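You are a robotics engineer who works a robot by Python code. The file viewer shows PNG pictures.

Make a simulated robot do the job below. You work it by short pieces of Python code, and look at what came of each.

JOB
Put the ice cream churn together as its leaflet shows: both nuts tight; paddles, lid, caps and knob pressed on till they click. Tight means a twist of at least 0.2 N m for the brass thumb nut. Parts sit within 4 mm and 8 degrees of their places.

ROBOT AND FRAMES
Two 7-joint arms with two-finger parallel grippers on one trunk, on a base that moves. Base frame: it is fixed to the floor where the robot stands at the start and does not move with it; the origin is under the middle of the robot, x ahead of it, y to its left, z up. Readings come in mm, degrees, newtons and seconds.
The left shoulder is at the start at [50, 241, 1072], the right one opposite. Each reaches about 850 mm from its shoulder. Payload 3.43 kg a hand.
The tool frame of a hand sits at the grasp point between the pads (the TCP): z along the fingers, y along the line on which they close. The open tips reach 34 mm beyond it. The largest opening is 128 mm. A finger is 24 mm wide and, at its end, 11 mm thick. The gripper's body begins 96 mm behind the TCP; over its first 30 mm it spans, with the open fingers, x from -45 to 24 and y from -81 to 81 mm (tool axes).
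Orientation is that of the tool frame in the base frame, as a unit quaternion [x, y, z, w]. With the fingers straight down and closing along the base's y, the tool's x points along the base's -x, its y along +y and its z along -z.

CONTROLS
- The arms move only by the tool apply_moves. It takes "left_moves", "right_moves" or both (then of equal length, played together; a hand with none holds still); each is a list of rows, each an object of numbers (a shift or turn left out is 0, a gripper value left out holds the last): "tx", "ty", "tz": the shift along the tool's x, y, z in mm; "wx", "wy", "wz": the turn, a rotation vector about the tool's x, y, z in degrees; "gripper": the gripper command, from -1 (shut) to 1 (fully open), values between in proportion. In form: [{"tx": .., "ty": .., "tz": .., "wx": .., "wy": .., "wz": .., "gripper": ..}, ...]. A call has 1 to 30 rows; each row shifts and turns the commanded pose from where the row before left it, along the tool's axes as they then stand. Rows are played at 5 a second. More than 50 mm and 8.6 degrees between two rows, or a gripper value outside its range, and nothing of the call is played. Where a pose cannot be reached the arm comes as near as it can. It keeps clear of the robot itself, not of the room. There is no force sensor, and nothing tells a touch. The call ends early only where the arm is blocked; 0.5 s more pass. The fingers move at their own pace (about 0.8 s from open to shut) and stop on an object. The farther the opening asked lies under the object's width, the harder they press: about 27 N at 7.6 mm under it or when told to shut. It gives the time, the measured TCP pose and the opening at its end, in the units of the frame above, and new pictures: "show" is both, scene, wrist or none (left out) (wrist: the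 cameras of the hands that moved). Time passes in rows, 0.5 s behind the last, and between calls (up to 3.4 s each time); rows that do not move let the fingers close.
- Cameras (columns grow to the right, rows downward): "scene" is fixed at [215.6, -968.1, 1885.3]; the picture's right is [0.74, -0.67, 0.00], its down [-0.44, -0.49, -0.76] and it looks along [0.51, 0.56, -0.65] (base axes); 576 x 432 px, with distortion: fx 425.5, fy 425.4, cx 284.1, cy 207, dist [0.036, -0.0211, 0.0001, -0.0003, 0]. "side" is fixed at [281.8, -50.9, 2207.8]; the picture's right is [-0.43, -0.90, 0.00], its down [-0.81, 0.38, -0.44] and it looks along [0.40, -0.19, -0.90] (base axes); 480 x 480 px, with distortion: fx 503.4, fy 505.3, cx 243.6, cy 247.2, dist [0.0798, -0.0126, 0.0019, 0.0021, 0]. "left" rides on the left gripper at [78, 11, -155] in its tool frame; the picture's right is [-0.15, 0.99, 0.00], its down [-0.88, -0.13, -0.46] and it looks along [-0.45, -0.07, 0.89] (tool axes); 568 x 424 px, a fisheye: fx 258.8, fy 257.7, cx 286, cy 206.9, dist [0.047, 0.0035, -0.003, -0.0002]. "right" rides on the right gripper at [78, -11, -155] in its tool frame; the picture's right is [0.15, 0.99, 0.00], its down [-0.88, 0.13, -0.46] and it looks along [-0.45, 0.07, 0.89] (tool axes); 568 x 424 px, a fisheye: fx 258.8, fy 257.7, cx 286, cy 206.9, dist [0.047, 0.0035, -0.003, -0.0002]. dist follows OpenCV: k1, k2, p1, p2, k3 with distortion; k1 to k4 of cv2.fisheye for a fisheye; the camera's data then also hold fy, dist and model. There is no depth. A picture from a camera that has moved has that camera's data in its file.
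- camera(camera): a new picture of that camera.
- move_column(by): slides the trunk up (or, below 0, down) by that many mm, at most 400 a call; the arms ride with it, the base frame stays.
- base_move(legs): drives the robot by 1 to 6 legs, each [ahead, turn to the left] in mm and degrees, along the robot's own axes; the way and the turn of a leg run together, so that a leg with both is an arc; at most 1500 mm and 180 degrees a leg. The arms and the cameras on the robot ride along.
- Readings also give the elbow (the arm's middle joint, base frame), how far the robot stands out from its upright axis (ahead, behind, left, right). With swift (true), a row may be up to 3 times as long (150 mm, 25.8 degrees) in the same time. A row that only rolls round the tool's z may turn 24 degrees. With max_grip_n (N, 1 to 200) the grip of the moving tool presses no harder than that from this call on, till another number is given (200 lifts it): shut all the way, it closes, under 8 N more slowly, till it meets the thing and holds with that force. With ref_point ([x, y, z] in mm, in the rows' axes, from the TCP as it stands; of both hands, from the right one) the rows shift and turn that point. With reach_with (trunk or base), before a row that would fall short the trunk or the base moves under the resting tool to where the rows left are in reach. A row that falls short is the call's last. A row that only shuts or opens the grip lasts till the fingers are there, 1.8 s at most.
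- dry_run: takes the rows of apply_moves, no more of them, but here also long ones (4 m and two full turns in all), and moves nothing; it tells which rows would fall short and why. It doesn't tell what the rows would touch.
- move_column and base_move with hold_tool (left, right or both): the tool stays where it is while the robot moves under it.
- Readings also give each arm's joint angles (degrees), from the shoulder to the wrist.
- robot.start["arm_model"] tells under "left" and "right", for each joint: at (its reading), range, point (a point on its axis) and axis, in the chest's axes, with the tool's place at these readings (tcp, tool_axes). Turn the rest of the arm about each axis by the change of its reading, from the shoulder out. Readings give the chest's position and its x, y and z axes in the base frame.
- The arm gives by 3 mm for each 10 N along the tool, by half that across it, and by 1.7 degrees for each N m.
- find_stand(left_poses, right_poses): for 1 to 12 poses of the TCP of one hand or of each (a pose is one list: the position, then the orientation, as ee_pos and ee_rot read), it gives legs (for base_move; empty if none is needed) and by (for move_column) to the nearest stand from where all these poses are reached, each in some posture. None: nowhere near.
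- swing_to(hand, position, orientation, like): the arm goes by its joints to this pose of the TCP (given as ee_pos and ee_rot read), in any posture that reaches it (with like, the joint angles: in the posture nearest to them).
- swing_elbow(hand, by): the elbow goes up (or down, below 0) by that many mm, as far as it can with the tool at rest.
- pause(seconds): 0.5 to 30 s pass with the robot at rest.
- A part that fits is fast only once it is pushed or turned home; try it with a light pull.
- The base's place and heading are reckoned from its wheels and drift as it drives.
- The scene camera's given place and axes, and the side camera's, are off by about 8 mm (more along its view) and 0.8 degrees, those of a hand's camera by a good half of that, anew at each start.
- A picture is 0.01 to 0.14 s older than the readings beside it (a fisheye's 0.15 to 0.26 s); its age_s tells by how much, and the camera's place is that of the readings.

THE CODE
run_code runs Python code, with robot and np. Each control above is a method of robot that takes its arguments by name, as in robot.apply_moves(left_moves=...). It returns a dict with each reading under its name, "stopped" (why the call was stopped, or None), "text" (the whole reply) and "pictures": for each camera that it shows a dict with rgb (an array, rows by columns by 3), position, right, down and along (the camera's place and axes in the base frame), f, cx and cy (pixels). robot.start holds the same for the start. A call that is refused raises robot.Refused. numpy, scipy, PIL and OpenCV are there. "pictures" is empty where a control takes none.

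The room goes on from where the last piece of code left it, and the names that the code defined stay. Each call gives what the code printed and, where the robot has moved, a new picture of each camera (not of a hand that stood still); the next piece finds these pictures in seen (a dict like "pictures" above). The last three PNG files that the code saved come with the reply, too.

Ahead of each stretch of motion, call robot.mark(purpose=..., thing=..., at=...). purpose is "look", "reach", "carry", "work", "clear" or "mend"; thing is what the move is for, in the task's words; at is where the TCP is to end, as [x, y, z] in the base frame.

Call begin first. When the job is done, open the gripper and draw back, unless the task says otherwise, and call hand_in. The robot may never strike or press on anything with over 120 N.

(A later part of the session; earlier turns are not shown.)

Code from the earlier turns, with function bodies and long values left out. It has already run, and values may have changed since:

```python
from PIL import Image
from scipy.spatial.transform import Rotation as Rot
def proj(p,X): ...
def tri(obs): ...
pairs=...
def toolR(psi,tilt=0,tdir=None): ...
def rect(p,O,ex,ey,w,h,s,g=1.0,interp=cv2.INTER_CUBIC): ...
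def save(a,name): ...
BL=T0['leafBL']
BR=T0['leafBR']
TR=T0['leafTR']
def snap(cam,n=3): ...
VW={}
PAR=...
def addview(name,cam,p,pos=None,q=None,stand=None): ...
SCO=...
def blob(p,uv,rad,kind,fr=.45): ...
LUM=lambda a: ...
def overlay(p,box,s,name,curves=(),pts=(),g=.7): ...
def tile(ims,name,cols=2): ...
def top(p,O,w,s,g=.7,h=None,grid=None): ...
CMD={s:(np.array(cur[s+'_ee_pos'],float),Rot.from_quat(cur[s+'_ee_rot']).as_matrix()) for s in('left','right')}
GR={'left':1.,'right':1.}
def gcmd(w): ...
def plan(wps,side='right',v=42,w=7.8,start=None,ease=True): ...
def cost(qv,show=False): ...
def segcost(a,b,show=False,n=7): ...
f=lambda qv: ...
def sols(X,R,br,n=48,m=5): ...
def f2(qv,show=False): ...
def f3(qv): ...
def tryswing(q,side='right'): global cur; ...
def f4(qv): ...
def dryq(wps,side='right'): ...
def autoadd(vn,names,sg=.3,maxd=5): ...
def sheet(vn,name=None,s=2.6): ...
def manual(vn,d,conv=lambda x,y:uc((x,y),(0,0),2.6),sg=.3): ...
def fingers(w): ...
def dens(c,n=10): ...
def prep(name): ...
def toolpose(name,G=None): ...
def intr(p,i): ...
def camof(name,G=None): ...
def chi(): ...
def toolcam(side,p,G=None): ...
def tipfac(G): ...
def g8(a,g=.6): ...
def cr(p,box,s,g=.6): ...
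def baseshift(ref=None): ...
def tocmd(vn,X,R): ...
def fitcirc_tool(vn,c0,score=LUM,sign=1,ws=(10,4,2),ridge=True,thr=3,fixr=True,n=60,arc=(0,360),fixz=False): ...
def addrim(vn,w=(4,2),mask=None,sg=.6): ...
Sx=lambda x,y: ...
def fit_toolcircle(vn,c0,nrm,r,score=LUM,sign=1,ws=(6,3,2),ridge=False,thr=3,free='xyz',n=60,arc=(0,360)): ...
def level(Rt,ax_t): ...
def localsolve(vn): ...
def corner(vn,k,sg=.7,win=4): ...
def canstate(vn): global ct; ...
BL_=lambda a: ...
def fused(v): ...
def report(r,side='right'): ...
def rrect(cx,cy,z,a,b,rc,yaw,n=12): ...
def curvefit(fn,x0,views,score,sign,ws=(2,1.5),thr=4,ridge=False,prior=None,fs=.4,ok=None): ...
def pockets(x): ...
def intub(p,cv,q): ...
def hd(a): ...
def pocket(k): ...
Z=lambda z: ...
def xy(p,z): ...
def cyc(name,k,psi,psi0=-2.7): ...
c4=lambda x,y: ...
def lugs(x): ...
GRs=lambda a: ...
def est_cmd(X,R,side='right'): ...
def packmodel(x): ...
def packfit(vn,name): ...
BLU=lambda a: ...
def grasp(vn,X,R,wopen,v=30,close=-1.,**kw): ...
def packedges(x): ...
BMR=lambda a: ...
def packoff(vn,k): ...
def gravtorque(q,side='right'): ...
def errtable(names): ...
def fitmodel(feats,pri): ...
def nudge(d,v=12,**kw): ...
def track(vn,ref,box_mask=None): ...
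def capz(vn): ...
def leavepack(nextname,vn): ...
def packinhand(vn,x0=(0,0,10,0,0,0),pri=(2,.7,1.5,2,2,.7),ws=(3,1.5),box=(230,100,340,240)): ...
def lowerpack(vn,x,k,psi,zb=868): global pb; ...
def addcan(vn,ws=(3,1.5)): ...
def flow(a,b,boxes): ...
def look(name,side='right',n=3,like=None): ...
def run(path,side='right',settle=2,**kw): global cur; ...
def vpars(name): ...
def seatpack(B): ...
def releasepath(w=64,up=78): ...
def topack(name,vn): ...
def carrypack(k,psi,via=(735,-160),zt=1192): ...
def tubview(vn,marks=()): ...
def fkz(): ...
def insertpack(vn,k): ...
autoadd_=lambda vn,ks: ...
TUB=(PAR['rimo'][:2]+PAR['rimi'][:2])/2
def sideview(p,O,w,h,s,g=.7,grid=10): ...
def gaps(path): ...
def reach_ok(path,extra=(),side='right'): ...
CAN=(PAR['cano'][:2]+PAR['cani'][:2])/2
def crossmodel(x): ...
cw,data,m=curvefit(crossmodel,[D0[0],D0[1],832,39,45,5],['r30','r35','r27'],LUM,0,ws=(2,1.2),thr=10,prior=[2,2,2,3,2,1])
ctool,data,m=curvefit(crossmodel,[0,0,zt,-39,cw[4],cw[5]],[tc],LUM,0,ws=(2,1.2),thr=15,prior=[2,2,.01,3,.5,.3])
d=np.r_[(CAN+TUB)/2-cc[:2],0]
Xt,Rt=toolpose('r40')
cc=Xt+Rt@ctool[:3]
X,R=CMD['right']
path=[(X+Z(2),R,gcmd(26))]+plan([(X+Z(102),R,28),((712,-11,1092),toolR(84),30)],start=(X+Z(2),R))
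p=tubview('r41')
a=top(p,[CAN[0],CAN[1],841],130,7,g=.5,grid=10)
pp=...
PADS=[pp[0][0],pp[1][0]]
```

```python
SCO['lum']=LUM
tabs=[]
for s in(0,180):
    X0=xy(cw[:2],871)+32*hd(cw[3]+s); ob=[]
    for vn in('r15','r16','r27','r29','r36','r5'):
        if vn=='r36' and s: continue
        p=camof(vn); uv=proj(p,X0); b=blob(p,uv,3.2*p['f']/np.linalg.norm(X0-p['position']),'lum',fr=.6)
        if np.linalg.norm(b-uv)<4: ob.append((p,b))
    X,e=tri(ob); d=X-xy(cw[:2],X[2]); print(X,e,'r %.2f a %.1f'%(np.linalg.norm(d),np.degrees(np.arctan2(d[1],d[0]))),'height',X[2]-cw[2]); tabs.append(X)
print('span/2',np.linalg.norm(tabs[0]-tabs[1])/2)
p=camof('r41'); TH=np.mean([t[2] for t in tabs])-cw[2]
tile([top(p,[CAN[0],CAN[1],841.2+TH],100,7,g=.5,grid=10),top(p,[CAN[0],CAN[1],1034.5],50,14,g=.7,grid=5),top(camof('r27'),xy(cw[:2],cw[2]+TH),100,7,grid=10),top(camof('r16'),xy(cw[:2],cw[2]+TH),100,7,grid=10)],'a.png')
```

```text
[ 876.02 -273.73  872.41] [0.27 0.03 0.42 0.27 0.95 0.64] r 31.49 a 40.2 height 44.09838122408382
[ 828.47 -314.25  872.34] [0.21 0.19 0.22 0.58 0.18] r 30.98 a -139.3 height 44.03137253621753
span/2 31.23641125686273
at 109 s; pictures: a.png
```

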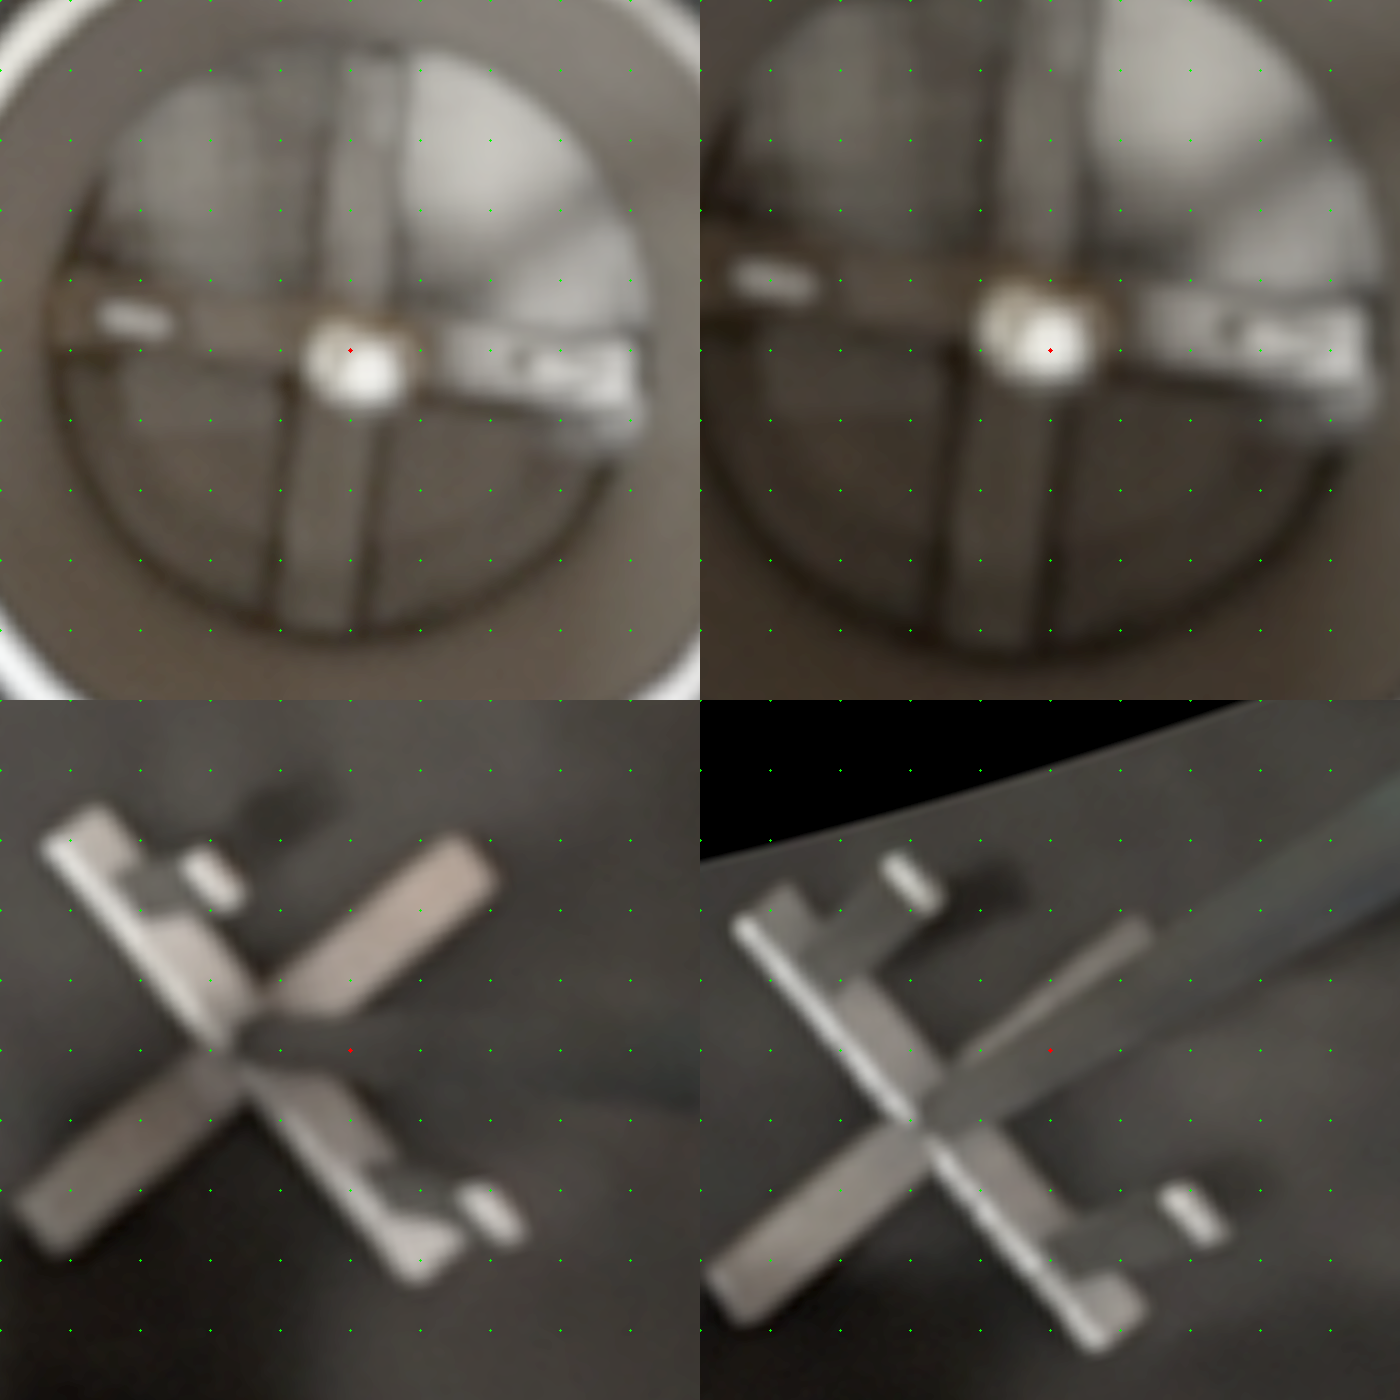

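```python
import inspect, time
import dis
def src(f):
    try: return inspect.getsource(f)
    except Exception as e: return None
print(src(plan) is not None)
print(list(VW.keys()))
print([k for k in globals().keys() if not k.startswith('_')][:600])
```

```text
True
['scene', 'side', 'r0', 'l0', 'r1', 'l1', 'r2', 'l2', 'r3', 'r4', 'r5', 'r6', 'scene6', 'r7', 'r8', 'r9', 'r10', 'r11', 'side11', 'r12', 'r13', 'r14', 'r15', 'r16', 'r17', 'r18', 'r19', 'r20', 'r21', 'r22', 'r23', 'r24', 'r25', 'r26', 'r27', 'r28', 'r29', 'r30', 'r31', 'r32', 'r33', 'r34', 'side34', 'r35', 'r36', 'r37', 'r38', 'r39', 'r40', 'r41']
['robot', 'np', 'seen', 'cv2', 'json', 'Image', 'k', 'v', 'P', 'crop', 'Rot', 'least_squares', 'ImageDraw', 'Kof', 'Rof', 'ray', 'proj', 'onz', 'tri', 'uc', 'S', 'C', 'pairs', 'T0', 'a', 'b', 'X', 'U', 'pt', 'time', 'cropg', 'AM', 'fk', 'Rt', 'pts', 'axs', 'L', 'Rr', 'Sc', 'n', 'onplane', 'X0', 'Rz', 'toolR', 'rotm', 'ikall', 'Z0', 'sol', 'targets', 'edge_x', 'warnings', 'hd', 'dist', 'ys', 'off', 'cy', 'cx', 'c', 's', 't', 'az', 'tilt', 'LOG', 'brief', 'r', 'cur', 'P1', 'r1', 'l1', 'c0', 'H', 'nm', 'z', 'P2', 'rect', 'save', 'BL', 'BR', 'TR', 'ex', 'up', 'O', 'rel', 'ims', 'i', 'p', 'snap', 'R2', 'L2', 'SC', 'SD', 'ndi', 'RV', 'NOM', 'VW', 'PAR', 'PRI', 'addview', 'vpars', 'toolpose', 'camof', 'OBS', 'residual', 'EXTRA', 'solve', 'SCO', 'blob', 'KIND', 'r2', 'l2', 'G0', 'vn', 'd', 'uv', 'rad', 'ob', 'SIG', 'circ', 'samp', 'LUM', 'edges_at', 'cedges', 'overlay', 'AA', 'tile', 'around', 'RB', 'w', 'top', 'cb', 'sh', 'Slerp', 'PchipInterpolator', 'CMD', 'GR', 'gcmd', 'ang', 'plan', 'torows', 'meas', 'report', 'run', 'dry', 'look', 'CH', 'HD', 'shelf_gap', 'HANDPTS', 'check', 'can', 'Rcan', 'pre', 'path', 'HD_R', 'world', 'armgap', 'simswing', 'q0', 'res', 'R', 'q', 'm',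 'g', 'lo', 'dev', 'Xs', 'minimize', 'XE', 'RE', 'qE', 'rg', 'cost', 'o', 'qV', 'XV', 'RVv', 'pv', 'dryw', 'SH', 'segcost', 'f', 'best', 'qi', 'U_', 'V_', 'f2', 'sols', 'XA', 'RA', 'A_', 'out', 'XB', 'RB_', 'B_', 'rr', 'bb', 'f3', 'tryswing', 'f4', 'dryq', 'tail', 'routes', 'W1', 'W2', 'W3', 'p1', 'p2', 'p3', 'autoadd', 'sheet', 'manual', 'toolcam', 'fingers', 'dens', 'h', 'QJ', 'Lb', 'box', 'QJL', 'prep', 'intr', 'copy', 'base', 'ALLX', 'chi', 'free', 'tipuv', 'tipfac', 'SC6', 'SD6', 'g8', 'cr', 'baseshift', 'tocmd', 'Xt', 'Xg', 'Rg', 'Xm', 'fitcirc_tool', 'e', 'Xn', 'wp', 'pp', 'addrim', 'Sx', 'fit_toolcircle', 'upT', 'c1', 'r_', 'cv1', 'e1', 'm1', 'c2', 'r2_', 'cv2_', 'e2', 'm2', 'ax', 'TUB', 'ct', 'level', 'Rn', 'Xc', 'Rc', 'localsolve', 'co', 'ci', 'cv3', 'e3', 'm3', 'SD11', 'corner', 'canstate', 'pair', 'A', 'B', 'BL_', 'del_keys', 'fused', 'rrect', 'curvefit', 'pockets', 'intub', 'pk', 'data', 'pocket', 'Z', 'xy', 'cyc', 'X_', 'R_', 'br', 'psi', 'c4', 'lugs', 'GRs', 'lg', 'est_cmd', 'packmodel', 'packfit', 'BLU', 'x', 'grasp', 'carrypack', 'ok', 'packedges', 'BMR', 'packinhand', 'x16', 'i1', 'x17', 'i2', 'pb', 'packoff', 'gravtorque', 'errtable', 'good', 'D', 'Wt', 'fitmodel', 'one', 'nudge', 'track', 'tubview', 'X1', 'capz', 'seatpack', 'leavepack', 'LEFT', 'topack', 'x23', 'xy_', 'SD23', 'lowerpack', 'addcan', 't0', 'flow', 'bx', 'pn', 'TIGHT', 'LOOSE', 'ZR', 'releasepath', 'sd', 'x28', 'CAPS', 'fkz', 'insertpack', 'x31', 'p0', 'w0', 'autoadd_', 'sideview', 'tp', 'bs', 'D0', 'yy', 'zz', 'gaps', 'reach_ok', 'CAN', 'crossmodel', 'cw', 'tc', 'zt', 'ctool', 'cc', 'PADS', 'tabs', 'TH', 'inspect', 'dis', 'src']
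at 109 s; pictures: none, as the robot has not moved
```

```python
ex=(BR-BL)/np.linalg.norm(BR-BL); up=(TR-BR)/np.linalg.norm(TR-BR); O=(BL+TR)/2
for nm in ['r0','l0','r1','l1','r2','l2']:
    p=VW[nm]['p']; print(nm, np.round(proj(p,O)), np.linalg.norm(p['position']-O))
ims=[rect(VW[n]['p'],O,ex,-up,460,320,3.0) for n in ['r1','l1']]
Image.fromarray(ims[0]).save('a.png'); Image.fromarray(ims[1]).save('b.png')
```

```text
r0 [270. 530.] 681.6890075709862
l0 [184. 534.] 796.4808414264041
r1 [-44. 317.] 315.08587751258364
l1 [-63. 359.] 694.3723182185583
r2 [-96. 228.] 277.1045692734653
l2 [-96. 320.] 671.6588665790972
at 109 s; pictures: a.png, b.png
```

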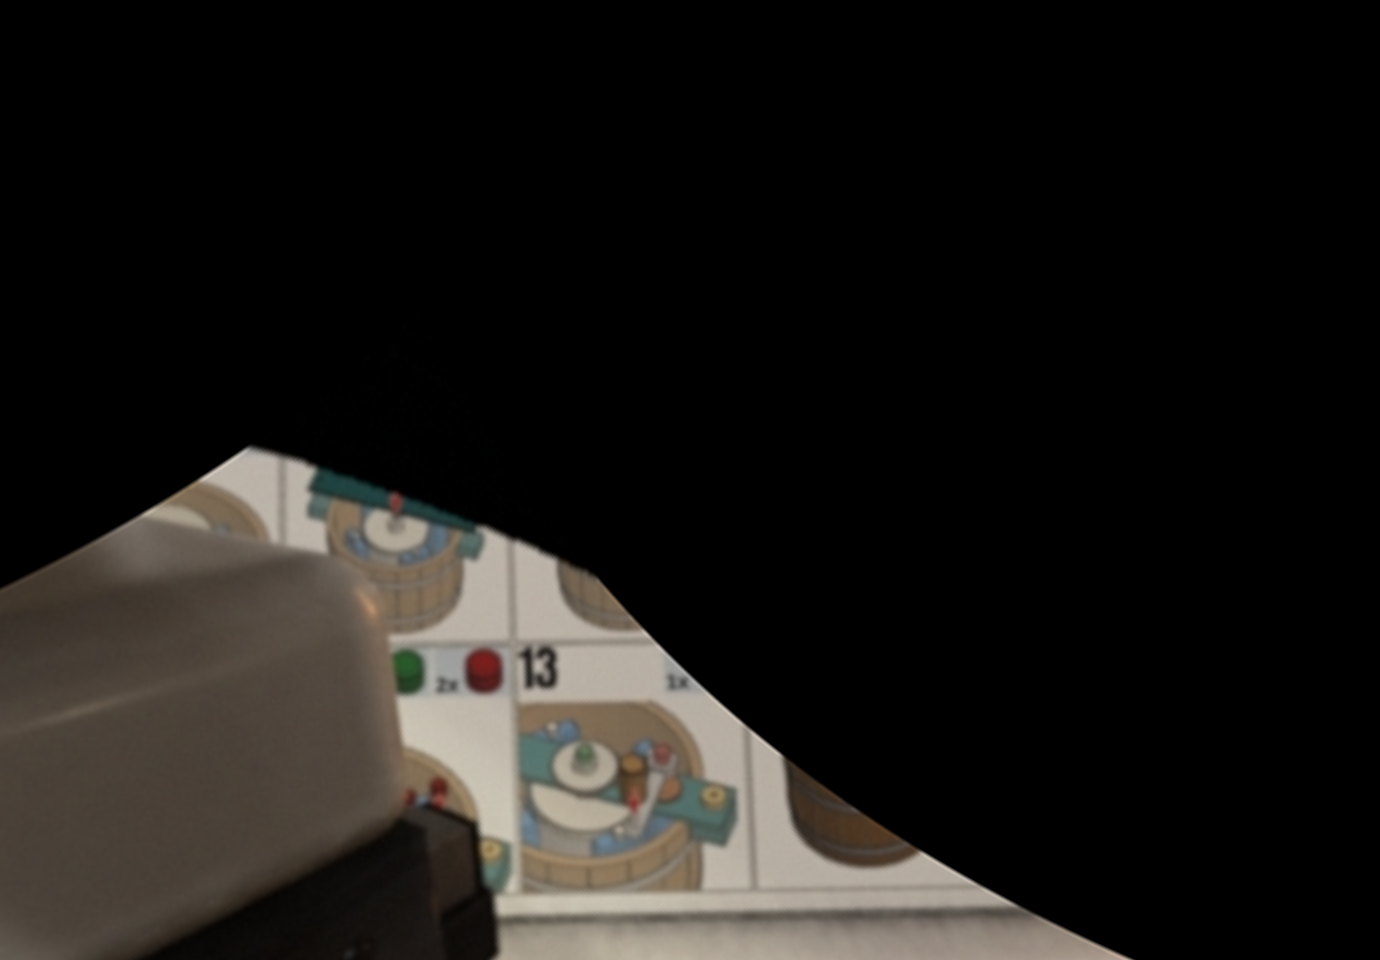

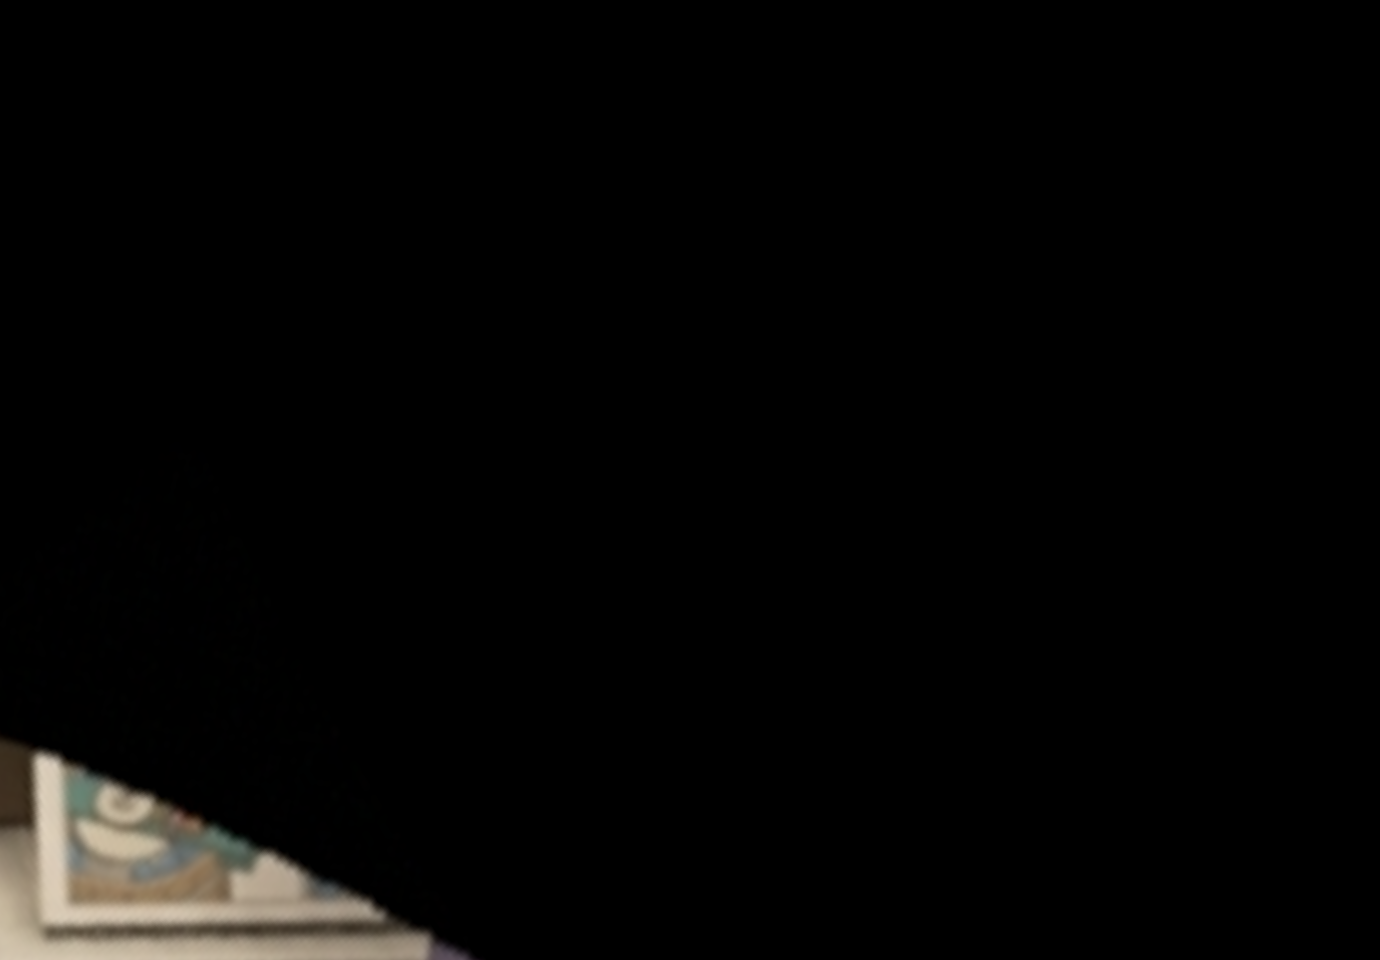

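```python
def ispic(x): return isinstance(x,dict) and 'rgb' in x
c=[]
for k,v in list(globals().items()):
    if ispic(v): c.append((k,v))
    elif isinstance(v,dict) and k not in('VW',):
        for kk,vv in v.items():
            if ispic(vv): c.append((k+'.'+str(kk),vv))
for k,p in c:
    try:
        uv=proj(p,O); 
        if 0<uv[0]<p['rgb'].shape[1] and 0<uv[1]<p['rgb'].shape[0] and (O-p['position'])@p['along']>0: print(k,np.round(uv),round(np.linalg.norm(p['position']-O)),p['rgb'].shape)
    except Exception as e: pass
```

```text
seen.scene [329.  81.] 1074 (432, 576, 3)
seen.side [221.  92.] 1045 (480, 480, 3)
P.scene [329.  81.] 1074 (432, 576, 3)
P.side [221.  92.] 1045 (480, 480, 3)
P1.scene [329.  81.] 1074 (432, 576, 3)
P1.side [221.  92.] 1045 (480, 480, 3)
P2.scene [329.  81.] 1074 (432, 576, 3)
P2.side [221.  92.] 1045 (480, 480, 3)
SC [329.  81.] 1074 (432, 576, 3)
SD [221.  92.] 1045 (480, 480, 3)
SC6 [329.  81.] 1074 (432, 576, 3)
SD6 [221.  92.] 1045 (480, 480, 3)
SD11 [221.  92.] 1045 (480, 480, 3)
SD23 [221.  92.] 1045 (480, 480, 3)
sd [220.  88.] 1048 (480, 480, 3)
at 109 s; pictures: none, as the robot has not moved
```

```python
sc=snap('scene',6); sd=snap('side',6)
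Image.fromarray(rect(sc,O,ex,-up,450,310,2.6)).save('a.png')
Image.fromarray(rect(VW['r2']['p'],O+ex*-20-up*90,ex,-up,300,160,3.5)).save('b.png')
```

```text
at 109 s; pictures: a.png, b.png
```

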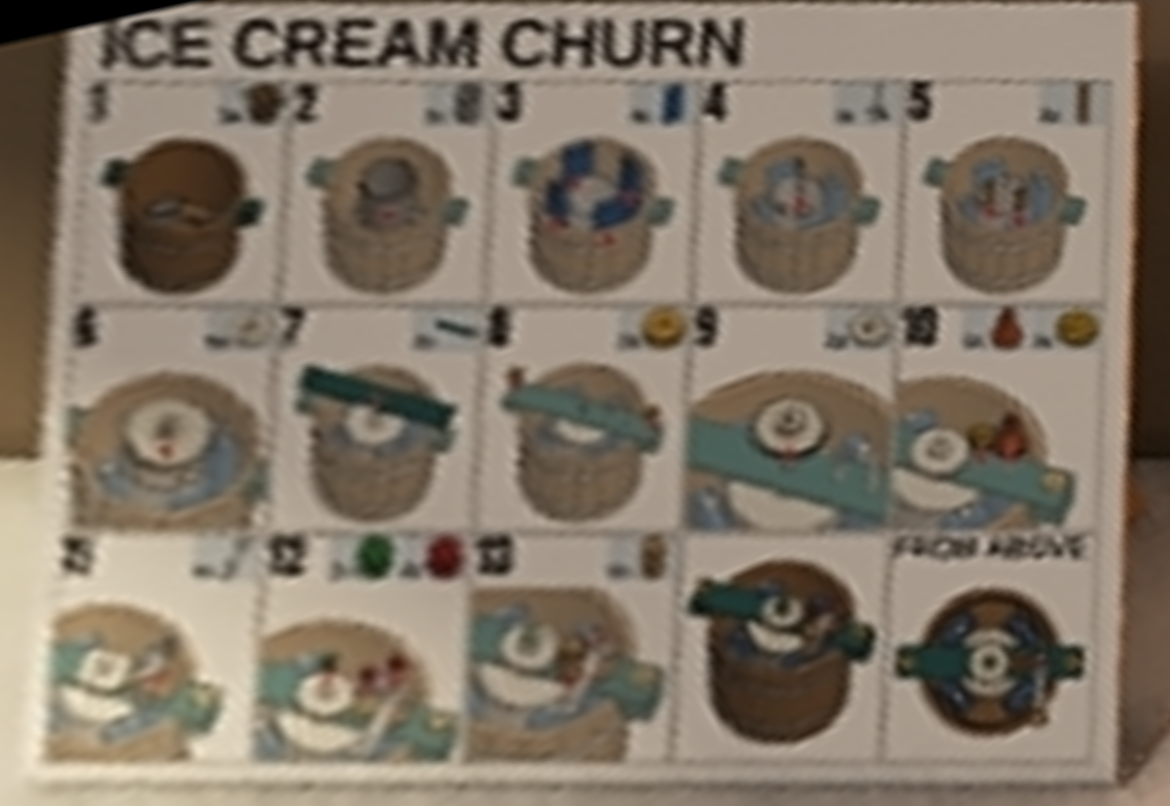

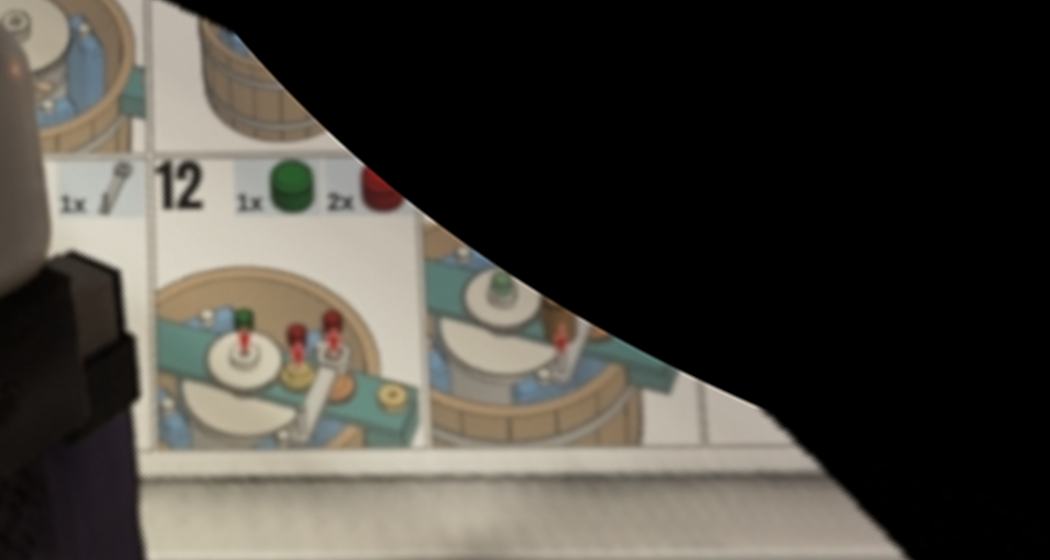

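```python
print(PADS)
RP=toolR(87.3); P1_=np.array([823.9,-617.7,933.9])
Xh=xy(P1_+5*hd(87.3),980)
path=plan([((728,-150,1070),toolR(85)),((770,-420,1005),toolR(86.5),34),(Xh+[-6,30,2],RP),(Xh,RP,34)])
gaps(path); reach_ok(path,[(xy(Xh,950),RP)])
```

```text
[array([ 823.94, -617.74,  933.87]), array([ 822.08, -672.78,  932.54])]
rows 16 shelf/wall gaps: hand 77 wrist 18
every row is in reach
at 109 s; pictures: scene, side
```

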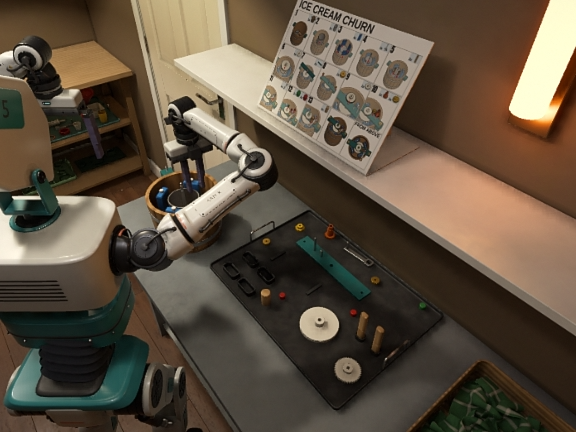

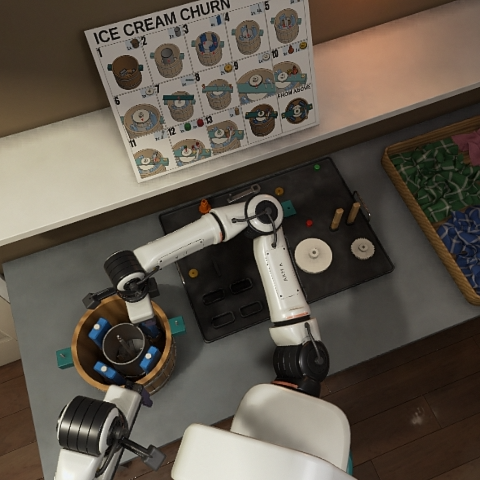

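```python
robot.mark(purpose='reach',thing='first paddle',at=[float(v) for v in xy(Xh,950)])
run(path); p=look('r42'); print(autoadd('r42',['red1','red2','lid','gear','green','nutR','bh_R','bh_mid'],maxd=5)); localsolve('r42'); print(PAR['n_r42']); sheet('r42','a.png')
```

```text
t 112.9 stop None pos [ 821.3 -610.6  981.8] err [-2.84  2.11  1.8 ] fkerr [-1.23  2.88  3.29] rerr [0.   0.   0.27] open 33.7 q [81.6, 127.5, -81.1, 73.8, -85.6, 93.6, -92.4] elbow [525.2, -566.2, 1197.7] chestz 1168.2
['red1', 'lid', 'gear', 'green', 'nutR', 'bh_R']
[-0.26  0.18 -0.5  -0.03  0.07 -0.03]
at 113 s; pictures: scene, right, side, a.png
```

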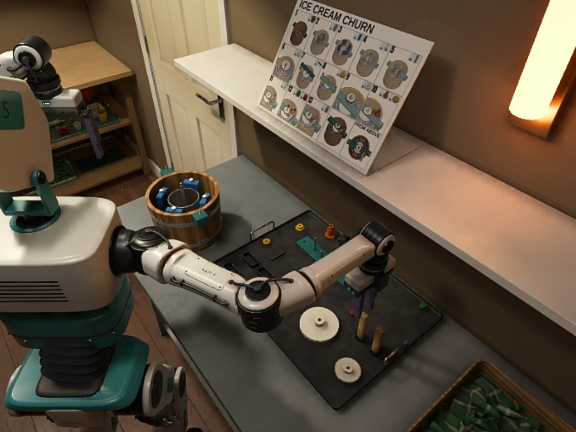

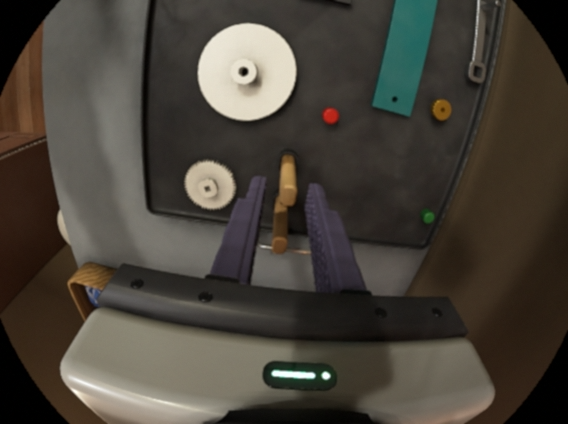

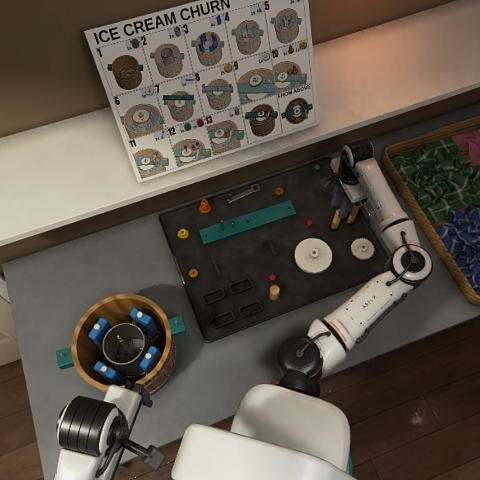

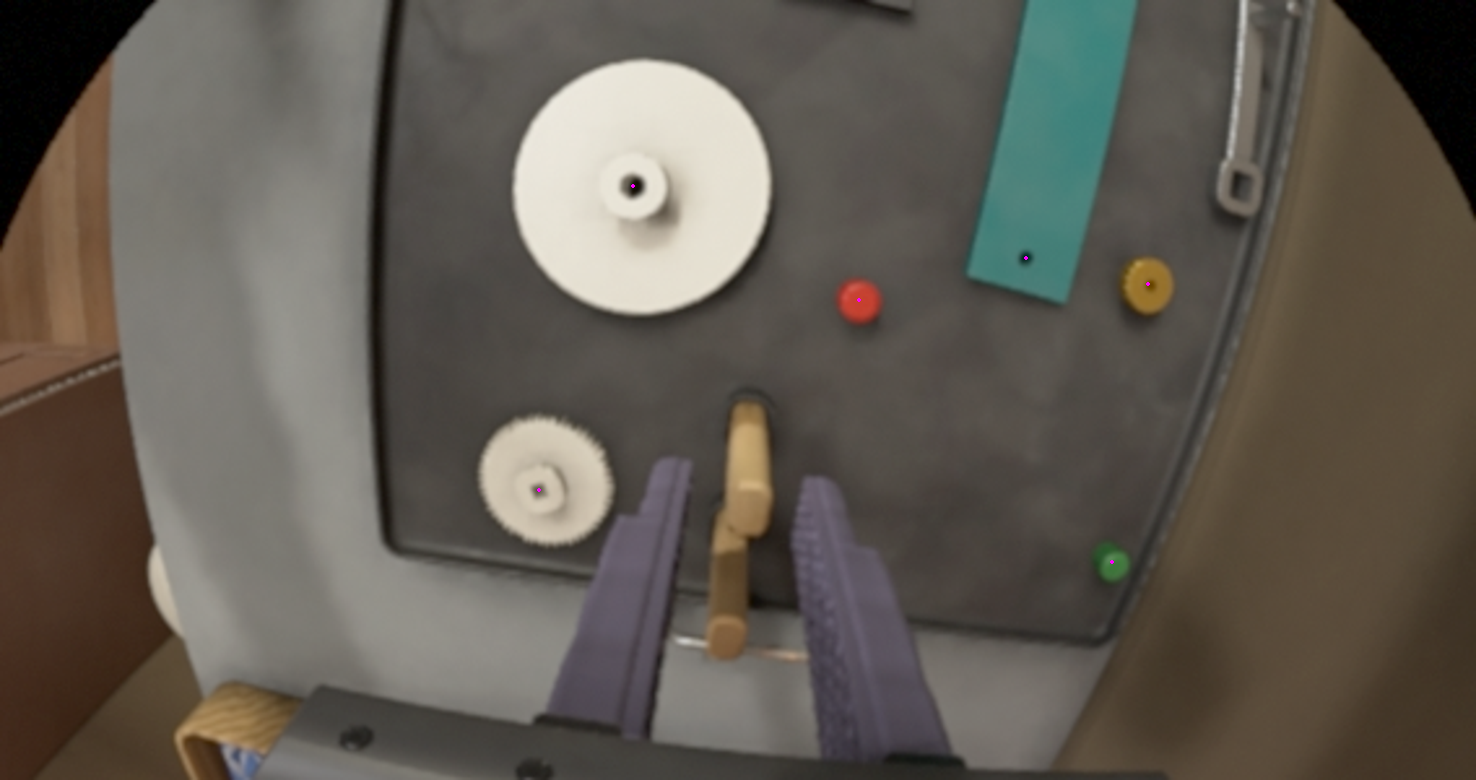

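```python
sd=snap('side',6); sc=snap('scene',6); addview('side42','side',sd); addview('scene42','scene',sc)
p=camof('r42')
def padbox(x,L=110,a=10.5,b=7.75,rc=3.5):
    t=rrect(x[0],x[1],x[2],a,b,rc,x[3]); return [t,t-[0,0,L]]
cv=padbox([*PADS[0],87.3])+padbox([*PADS[1],87.3])
ims=[overlay(p,(255,140,315,260),8,None,cv)]
for vn in ['scene42','side42']:
    q=camof(vn); u=proj(q,(PADS[0]+PADS[1])/2-[0,0,50]); ims.append(overlay(q,(u[0]-24,u[1]-36,u[0]+24,u[1]+36),10,None,cv))
tile(ims,'a.png',3)
tile([top(p,PADS[0],50,10,grid=5),top(p,PADS[1],50,10,grid=5)],'b.png')
```

```text
at 113 s; pictures: a.png, b.png
```

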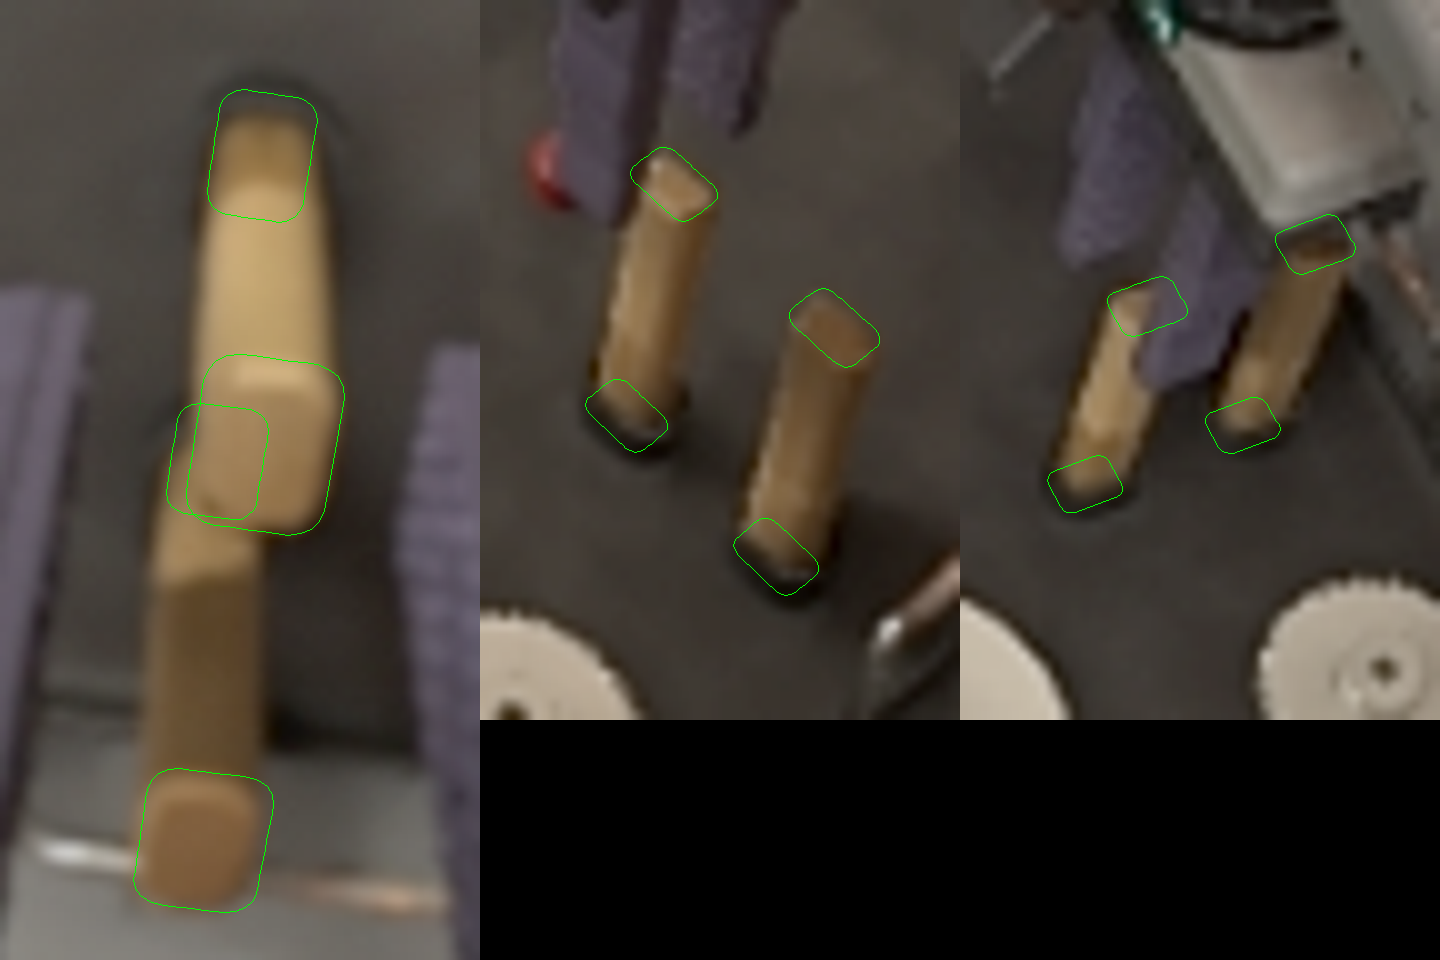

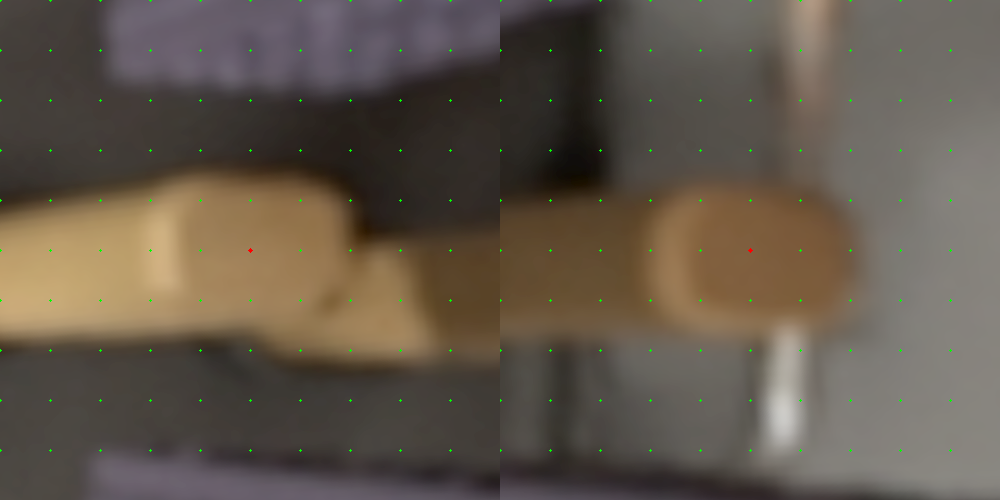

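```python
PADS[0]=np.array([823.6,-618.3,934.5])
Xg=xy(PADS[0]+5*hd(87.3),950)
Xc,Rc=tocmd('r42',Xg,RP); print(toolpose('r42')[0],Xg,Xc)
Xc=(Xc+Xg)/2
run(plan([(xy(Xc,968),Rc),(Xc,Rc,30)],v=22)); p=look('r43'); print(autoadd('r43',['red1','red2','lid','gear','green','nutR','bh_R','bh_mid'],maxd=5)); localsolve('r43'); X,R=toolpose('r43'); print(PAR['n_r43'],X,X-Xg,Rot.from_matrix(R@RP.T).as_rotvec(degrees=True))
cv=padbox([*PADS[0],87.3])+padbox([*PADS[1],87.3])
overlay(camof('r43'),(245,140,335,280),7,'a.png',cv)
```

```text
[ 821.72 -609.78  981.82] [ 823.84 -613.31  950.  ] [ 826.25 -616.23  948.18]
t 113.8 stop None pos [ 824.4 -612.   948.4] err [-0.64  2.77 -0.69] fkerr [0.29 2.88 1.41] rerr [ 0.1   0.34 -0.09] open 29.7 q [83.5, 126.9, -87.2, 73.3, -85.5, 89.0, -92.3] elbow [528.9, -565.8, 1189.2] chestz 1168.2
['red1', 'lid', 'gear', 'green', 'nutR', 'bh_R']
[-0.38 -0.63 -0.55 -0.09  0.08 -0.03] [ 824.34 -612.55  949.11] [ 0.5   0.75 -0.89] [ 0.01  0.24 -0.36]
at 114 s; pictures: scene, right, side, a.png
```

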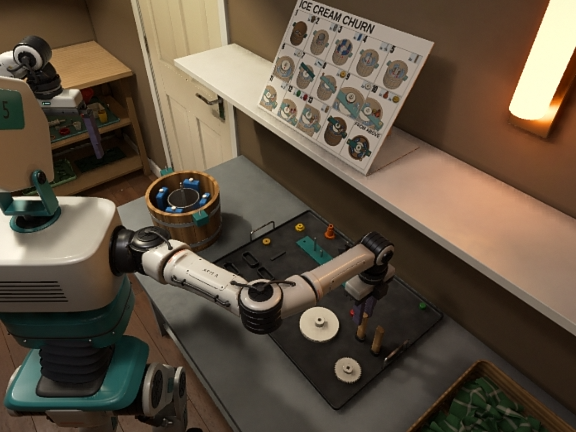

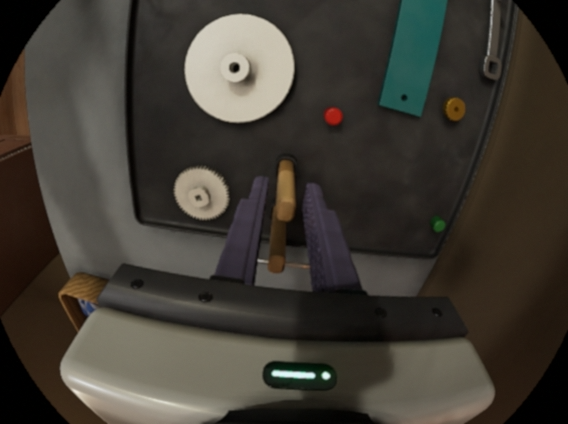

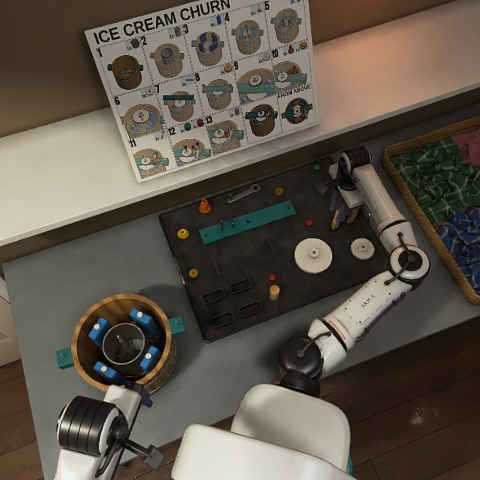

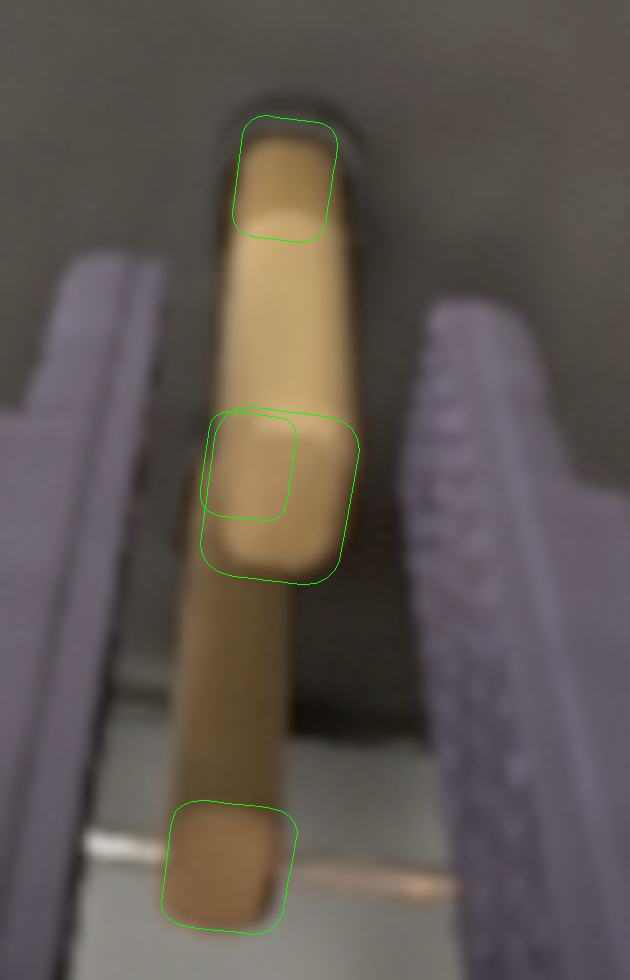

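```python
Xc,Rc=CMD['right']
DAX=np.array([703.9,75.2]); PH=83.
RT=toolR(PH)
pegR=np.r_[DAX-31.2*hd(PH)[:2],885.2]; pegL=np.r_[DAX+31.2*hd(PH)[:2],885.2]
Xt=xy(pegR+5.7*hd(PH),1112)
carry=plan([(Xc+[0,0,22],Rc),(Xc+[-8,6,37],Rc),((775,-540,1008),toolR(87)),((745,-340,1040),toolR(86)),((738,-175,1060),toolR(85)),((722,-135,1150),toolR(84)),((712,-70,1168),toolR(83.5)),(xy(Xt,1145)+[0,-8,0],RT),(Xt,RT)])
gaps(carry); ok=reach_ok(carry,[(xy(Xt,965),RT)])
for x,R_,g in carry: print(np.round(x),round(x[2]-125))
```

```text
rows 21 shelf/wall gaps: hand 54 wrist 13
every row is in reach
[ 825. -615.  974.] 849
[ 802. -592.  996.] 871
[ 782. -557. 1004.] 879
[ 770. -519. 1012.] 887
[ 761. -480. 1020.] 895
[ 755. -440. 1026.] 901
[ 750. -400. 1032.] 907
[ 746. -360. 1037.] 912
[ 744. -320. 1042.] 917
[ 742. -279. 1046.] 921
[ 741. -238. 1049.] 924
[ 740. -198. 1054.] 929
[ 736. -165. 1073.] 948
[ 730. -153. 1112.] 987
[ 723. -137. 1148.] 1023
[ 716. -100. 1164.] 1039
[ 711.  -60. 1168.] 1043
[ 706.  -20. 1164.] 1039
[ 702.   20. 1156.] 1031
[ 701.   47. 1130.] 1005
[ 701.   50. 1112.] 987
at 114 s; pictures: scene, side
```

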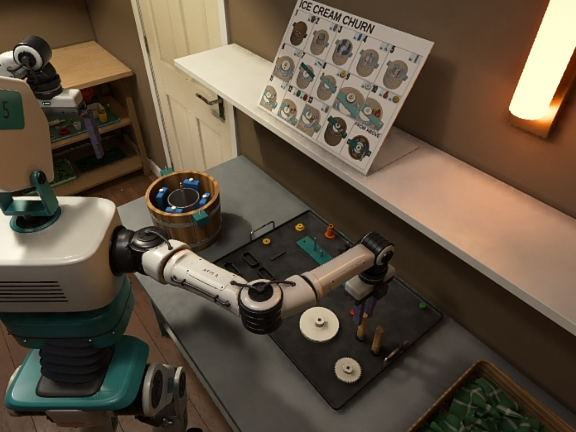

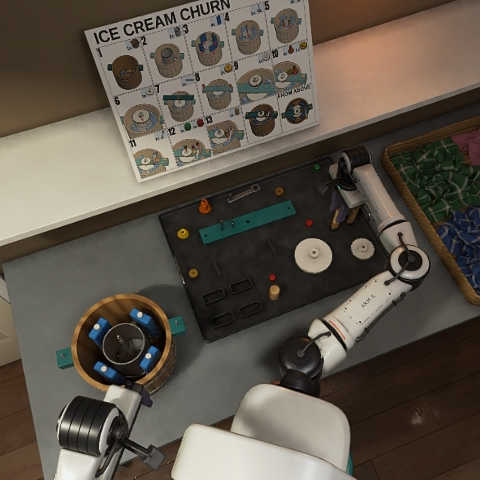

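```python
r=run([(Xc,Rc,-1.)],settle=0); look('r44'); autoadd('r44',['red1','lid','gear','green','nutR','bh_R'],maxd=5); localsolve('r44')
w=r['right_gripper_width']; assert 10<w<18,w
robot.mark(purpose='carry',thing='first paddle',at=[float(v) for v in xy(Xt,965)])
carry=[(Xc+[0,0,10],Rc,-1.)]+[(x,R_,-1.) for x,R_,g in carry]
run(carry); p=tubview('r45'); print(PAR['n_r45'],toolpose('r45')[0]); sheet('r45','a.png')
```

```text
t 114.6 stop None pos [ 824.4 -612.1  948.5] err [-0.64  2.67 -0.59] fkerr [0.14 2.27 1.47] rerr [ 0.1   0.34 -0.09] open 13.8 q [83.5, 127.0, -87.2, 73.4, -85.6, 88.9, -92.3] elbow [528.9, -565.8, 1189.2] chestz 1168.2
t 120.1 stop None pos [ 700.4   50.3 1108.6] err [-0.39  0.41 -3.4 ] fkerr [-0.23  0.86 -2.97] rerr [0.1  0.24 0.03] open 13.8 q [123.0, 43.1, -103.4, 95.2, -65.4, 97.3, 16.1] elbow [727.7, -246.4, 1297.1] chestz 1171.6
[ 0.09 -0.2   0.    0.03  0.05 -0.03] [ 700.4    50.75 1109.3 ]
at 120 s; pictures: scene, right, side, a.png
```

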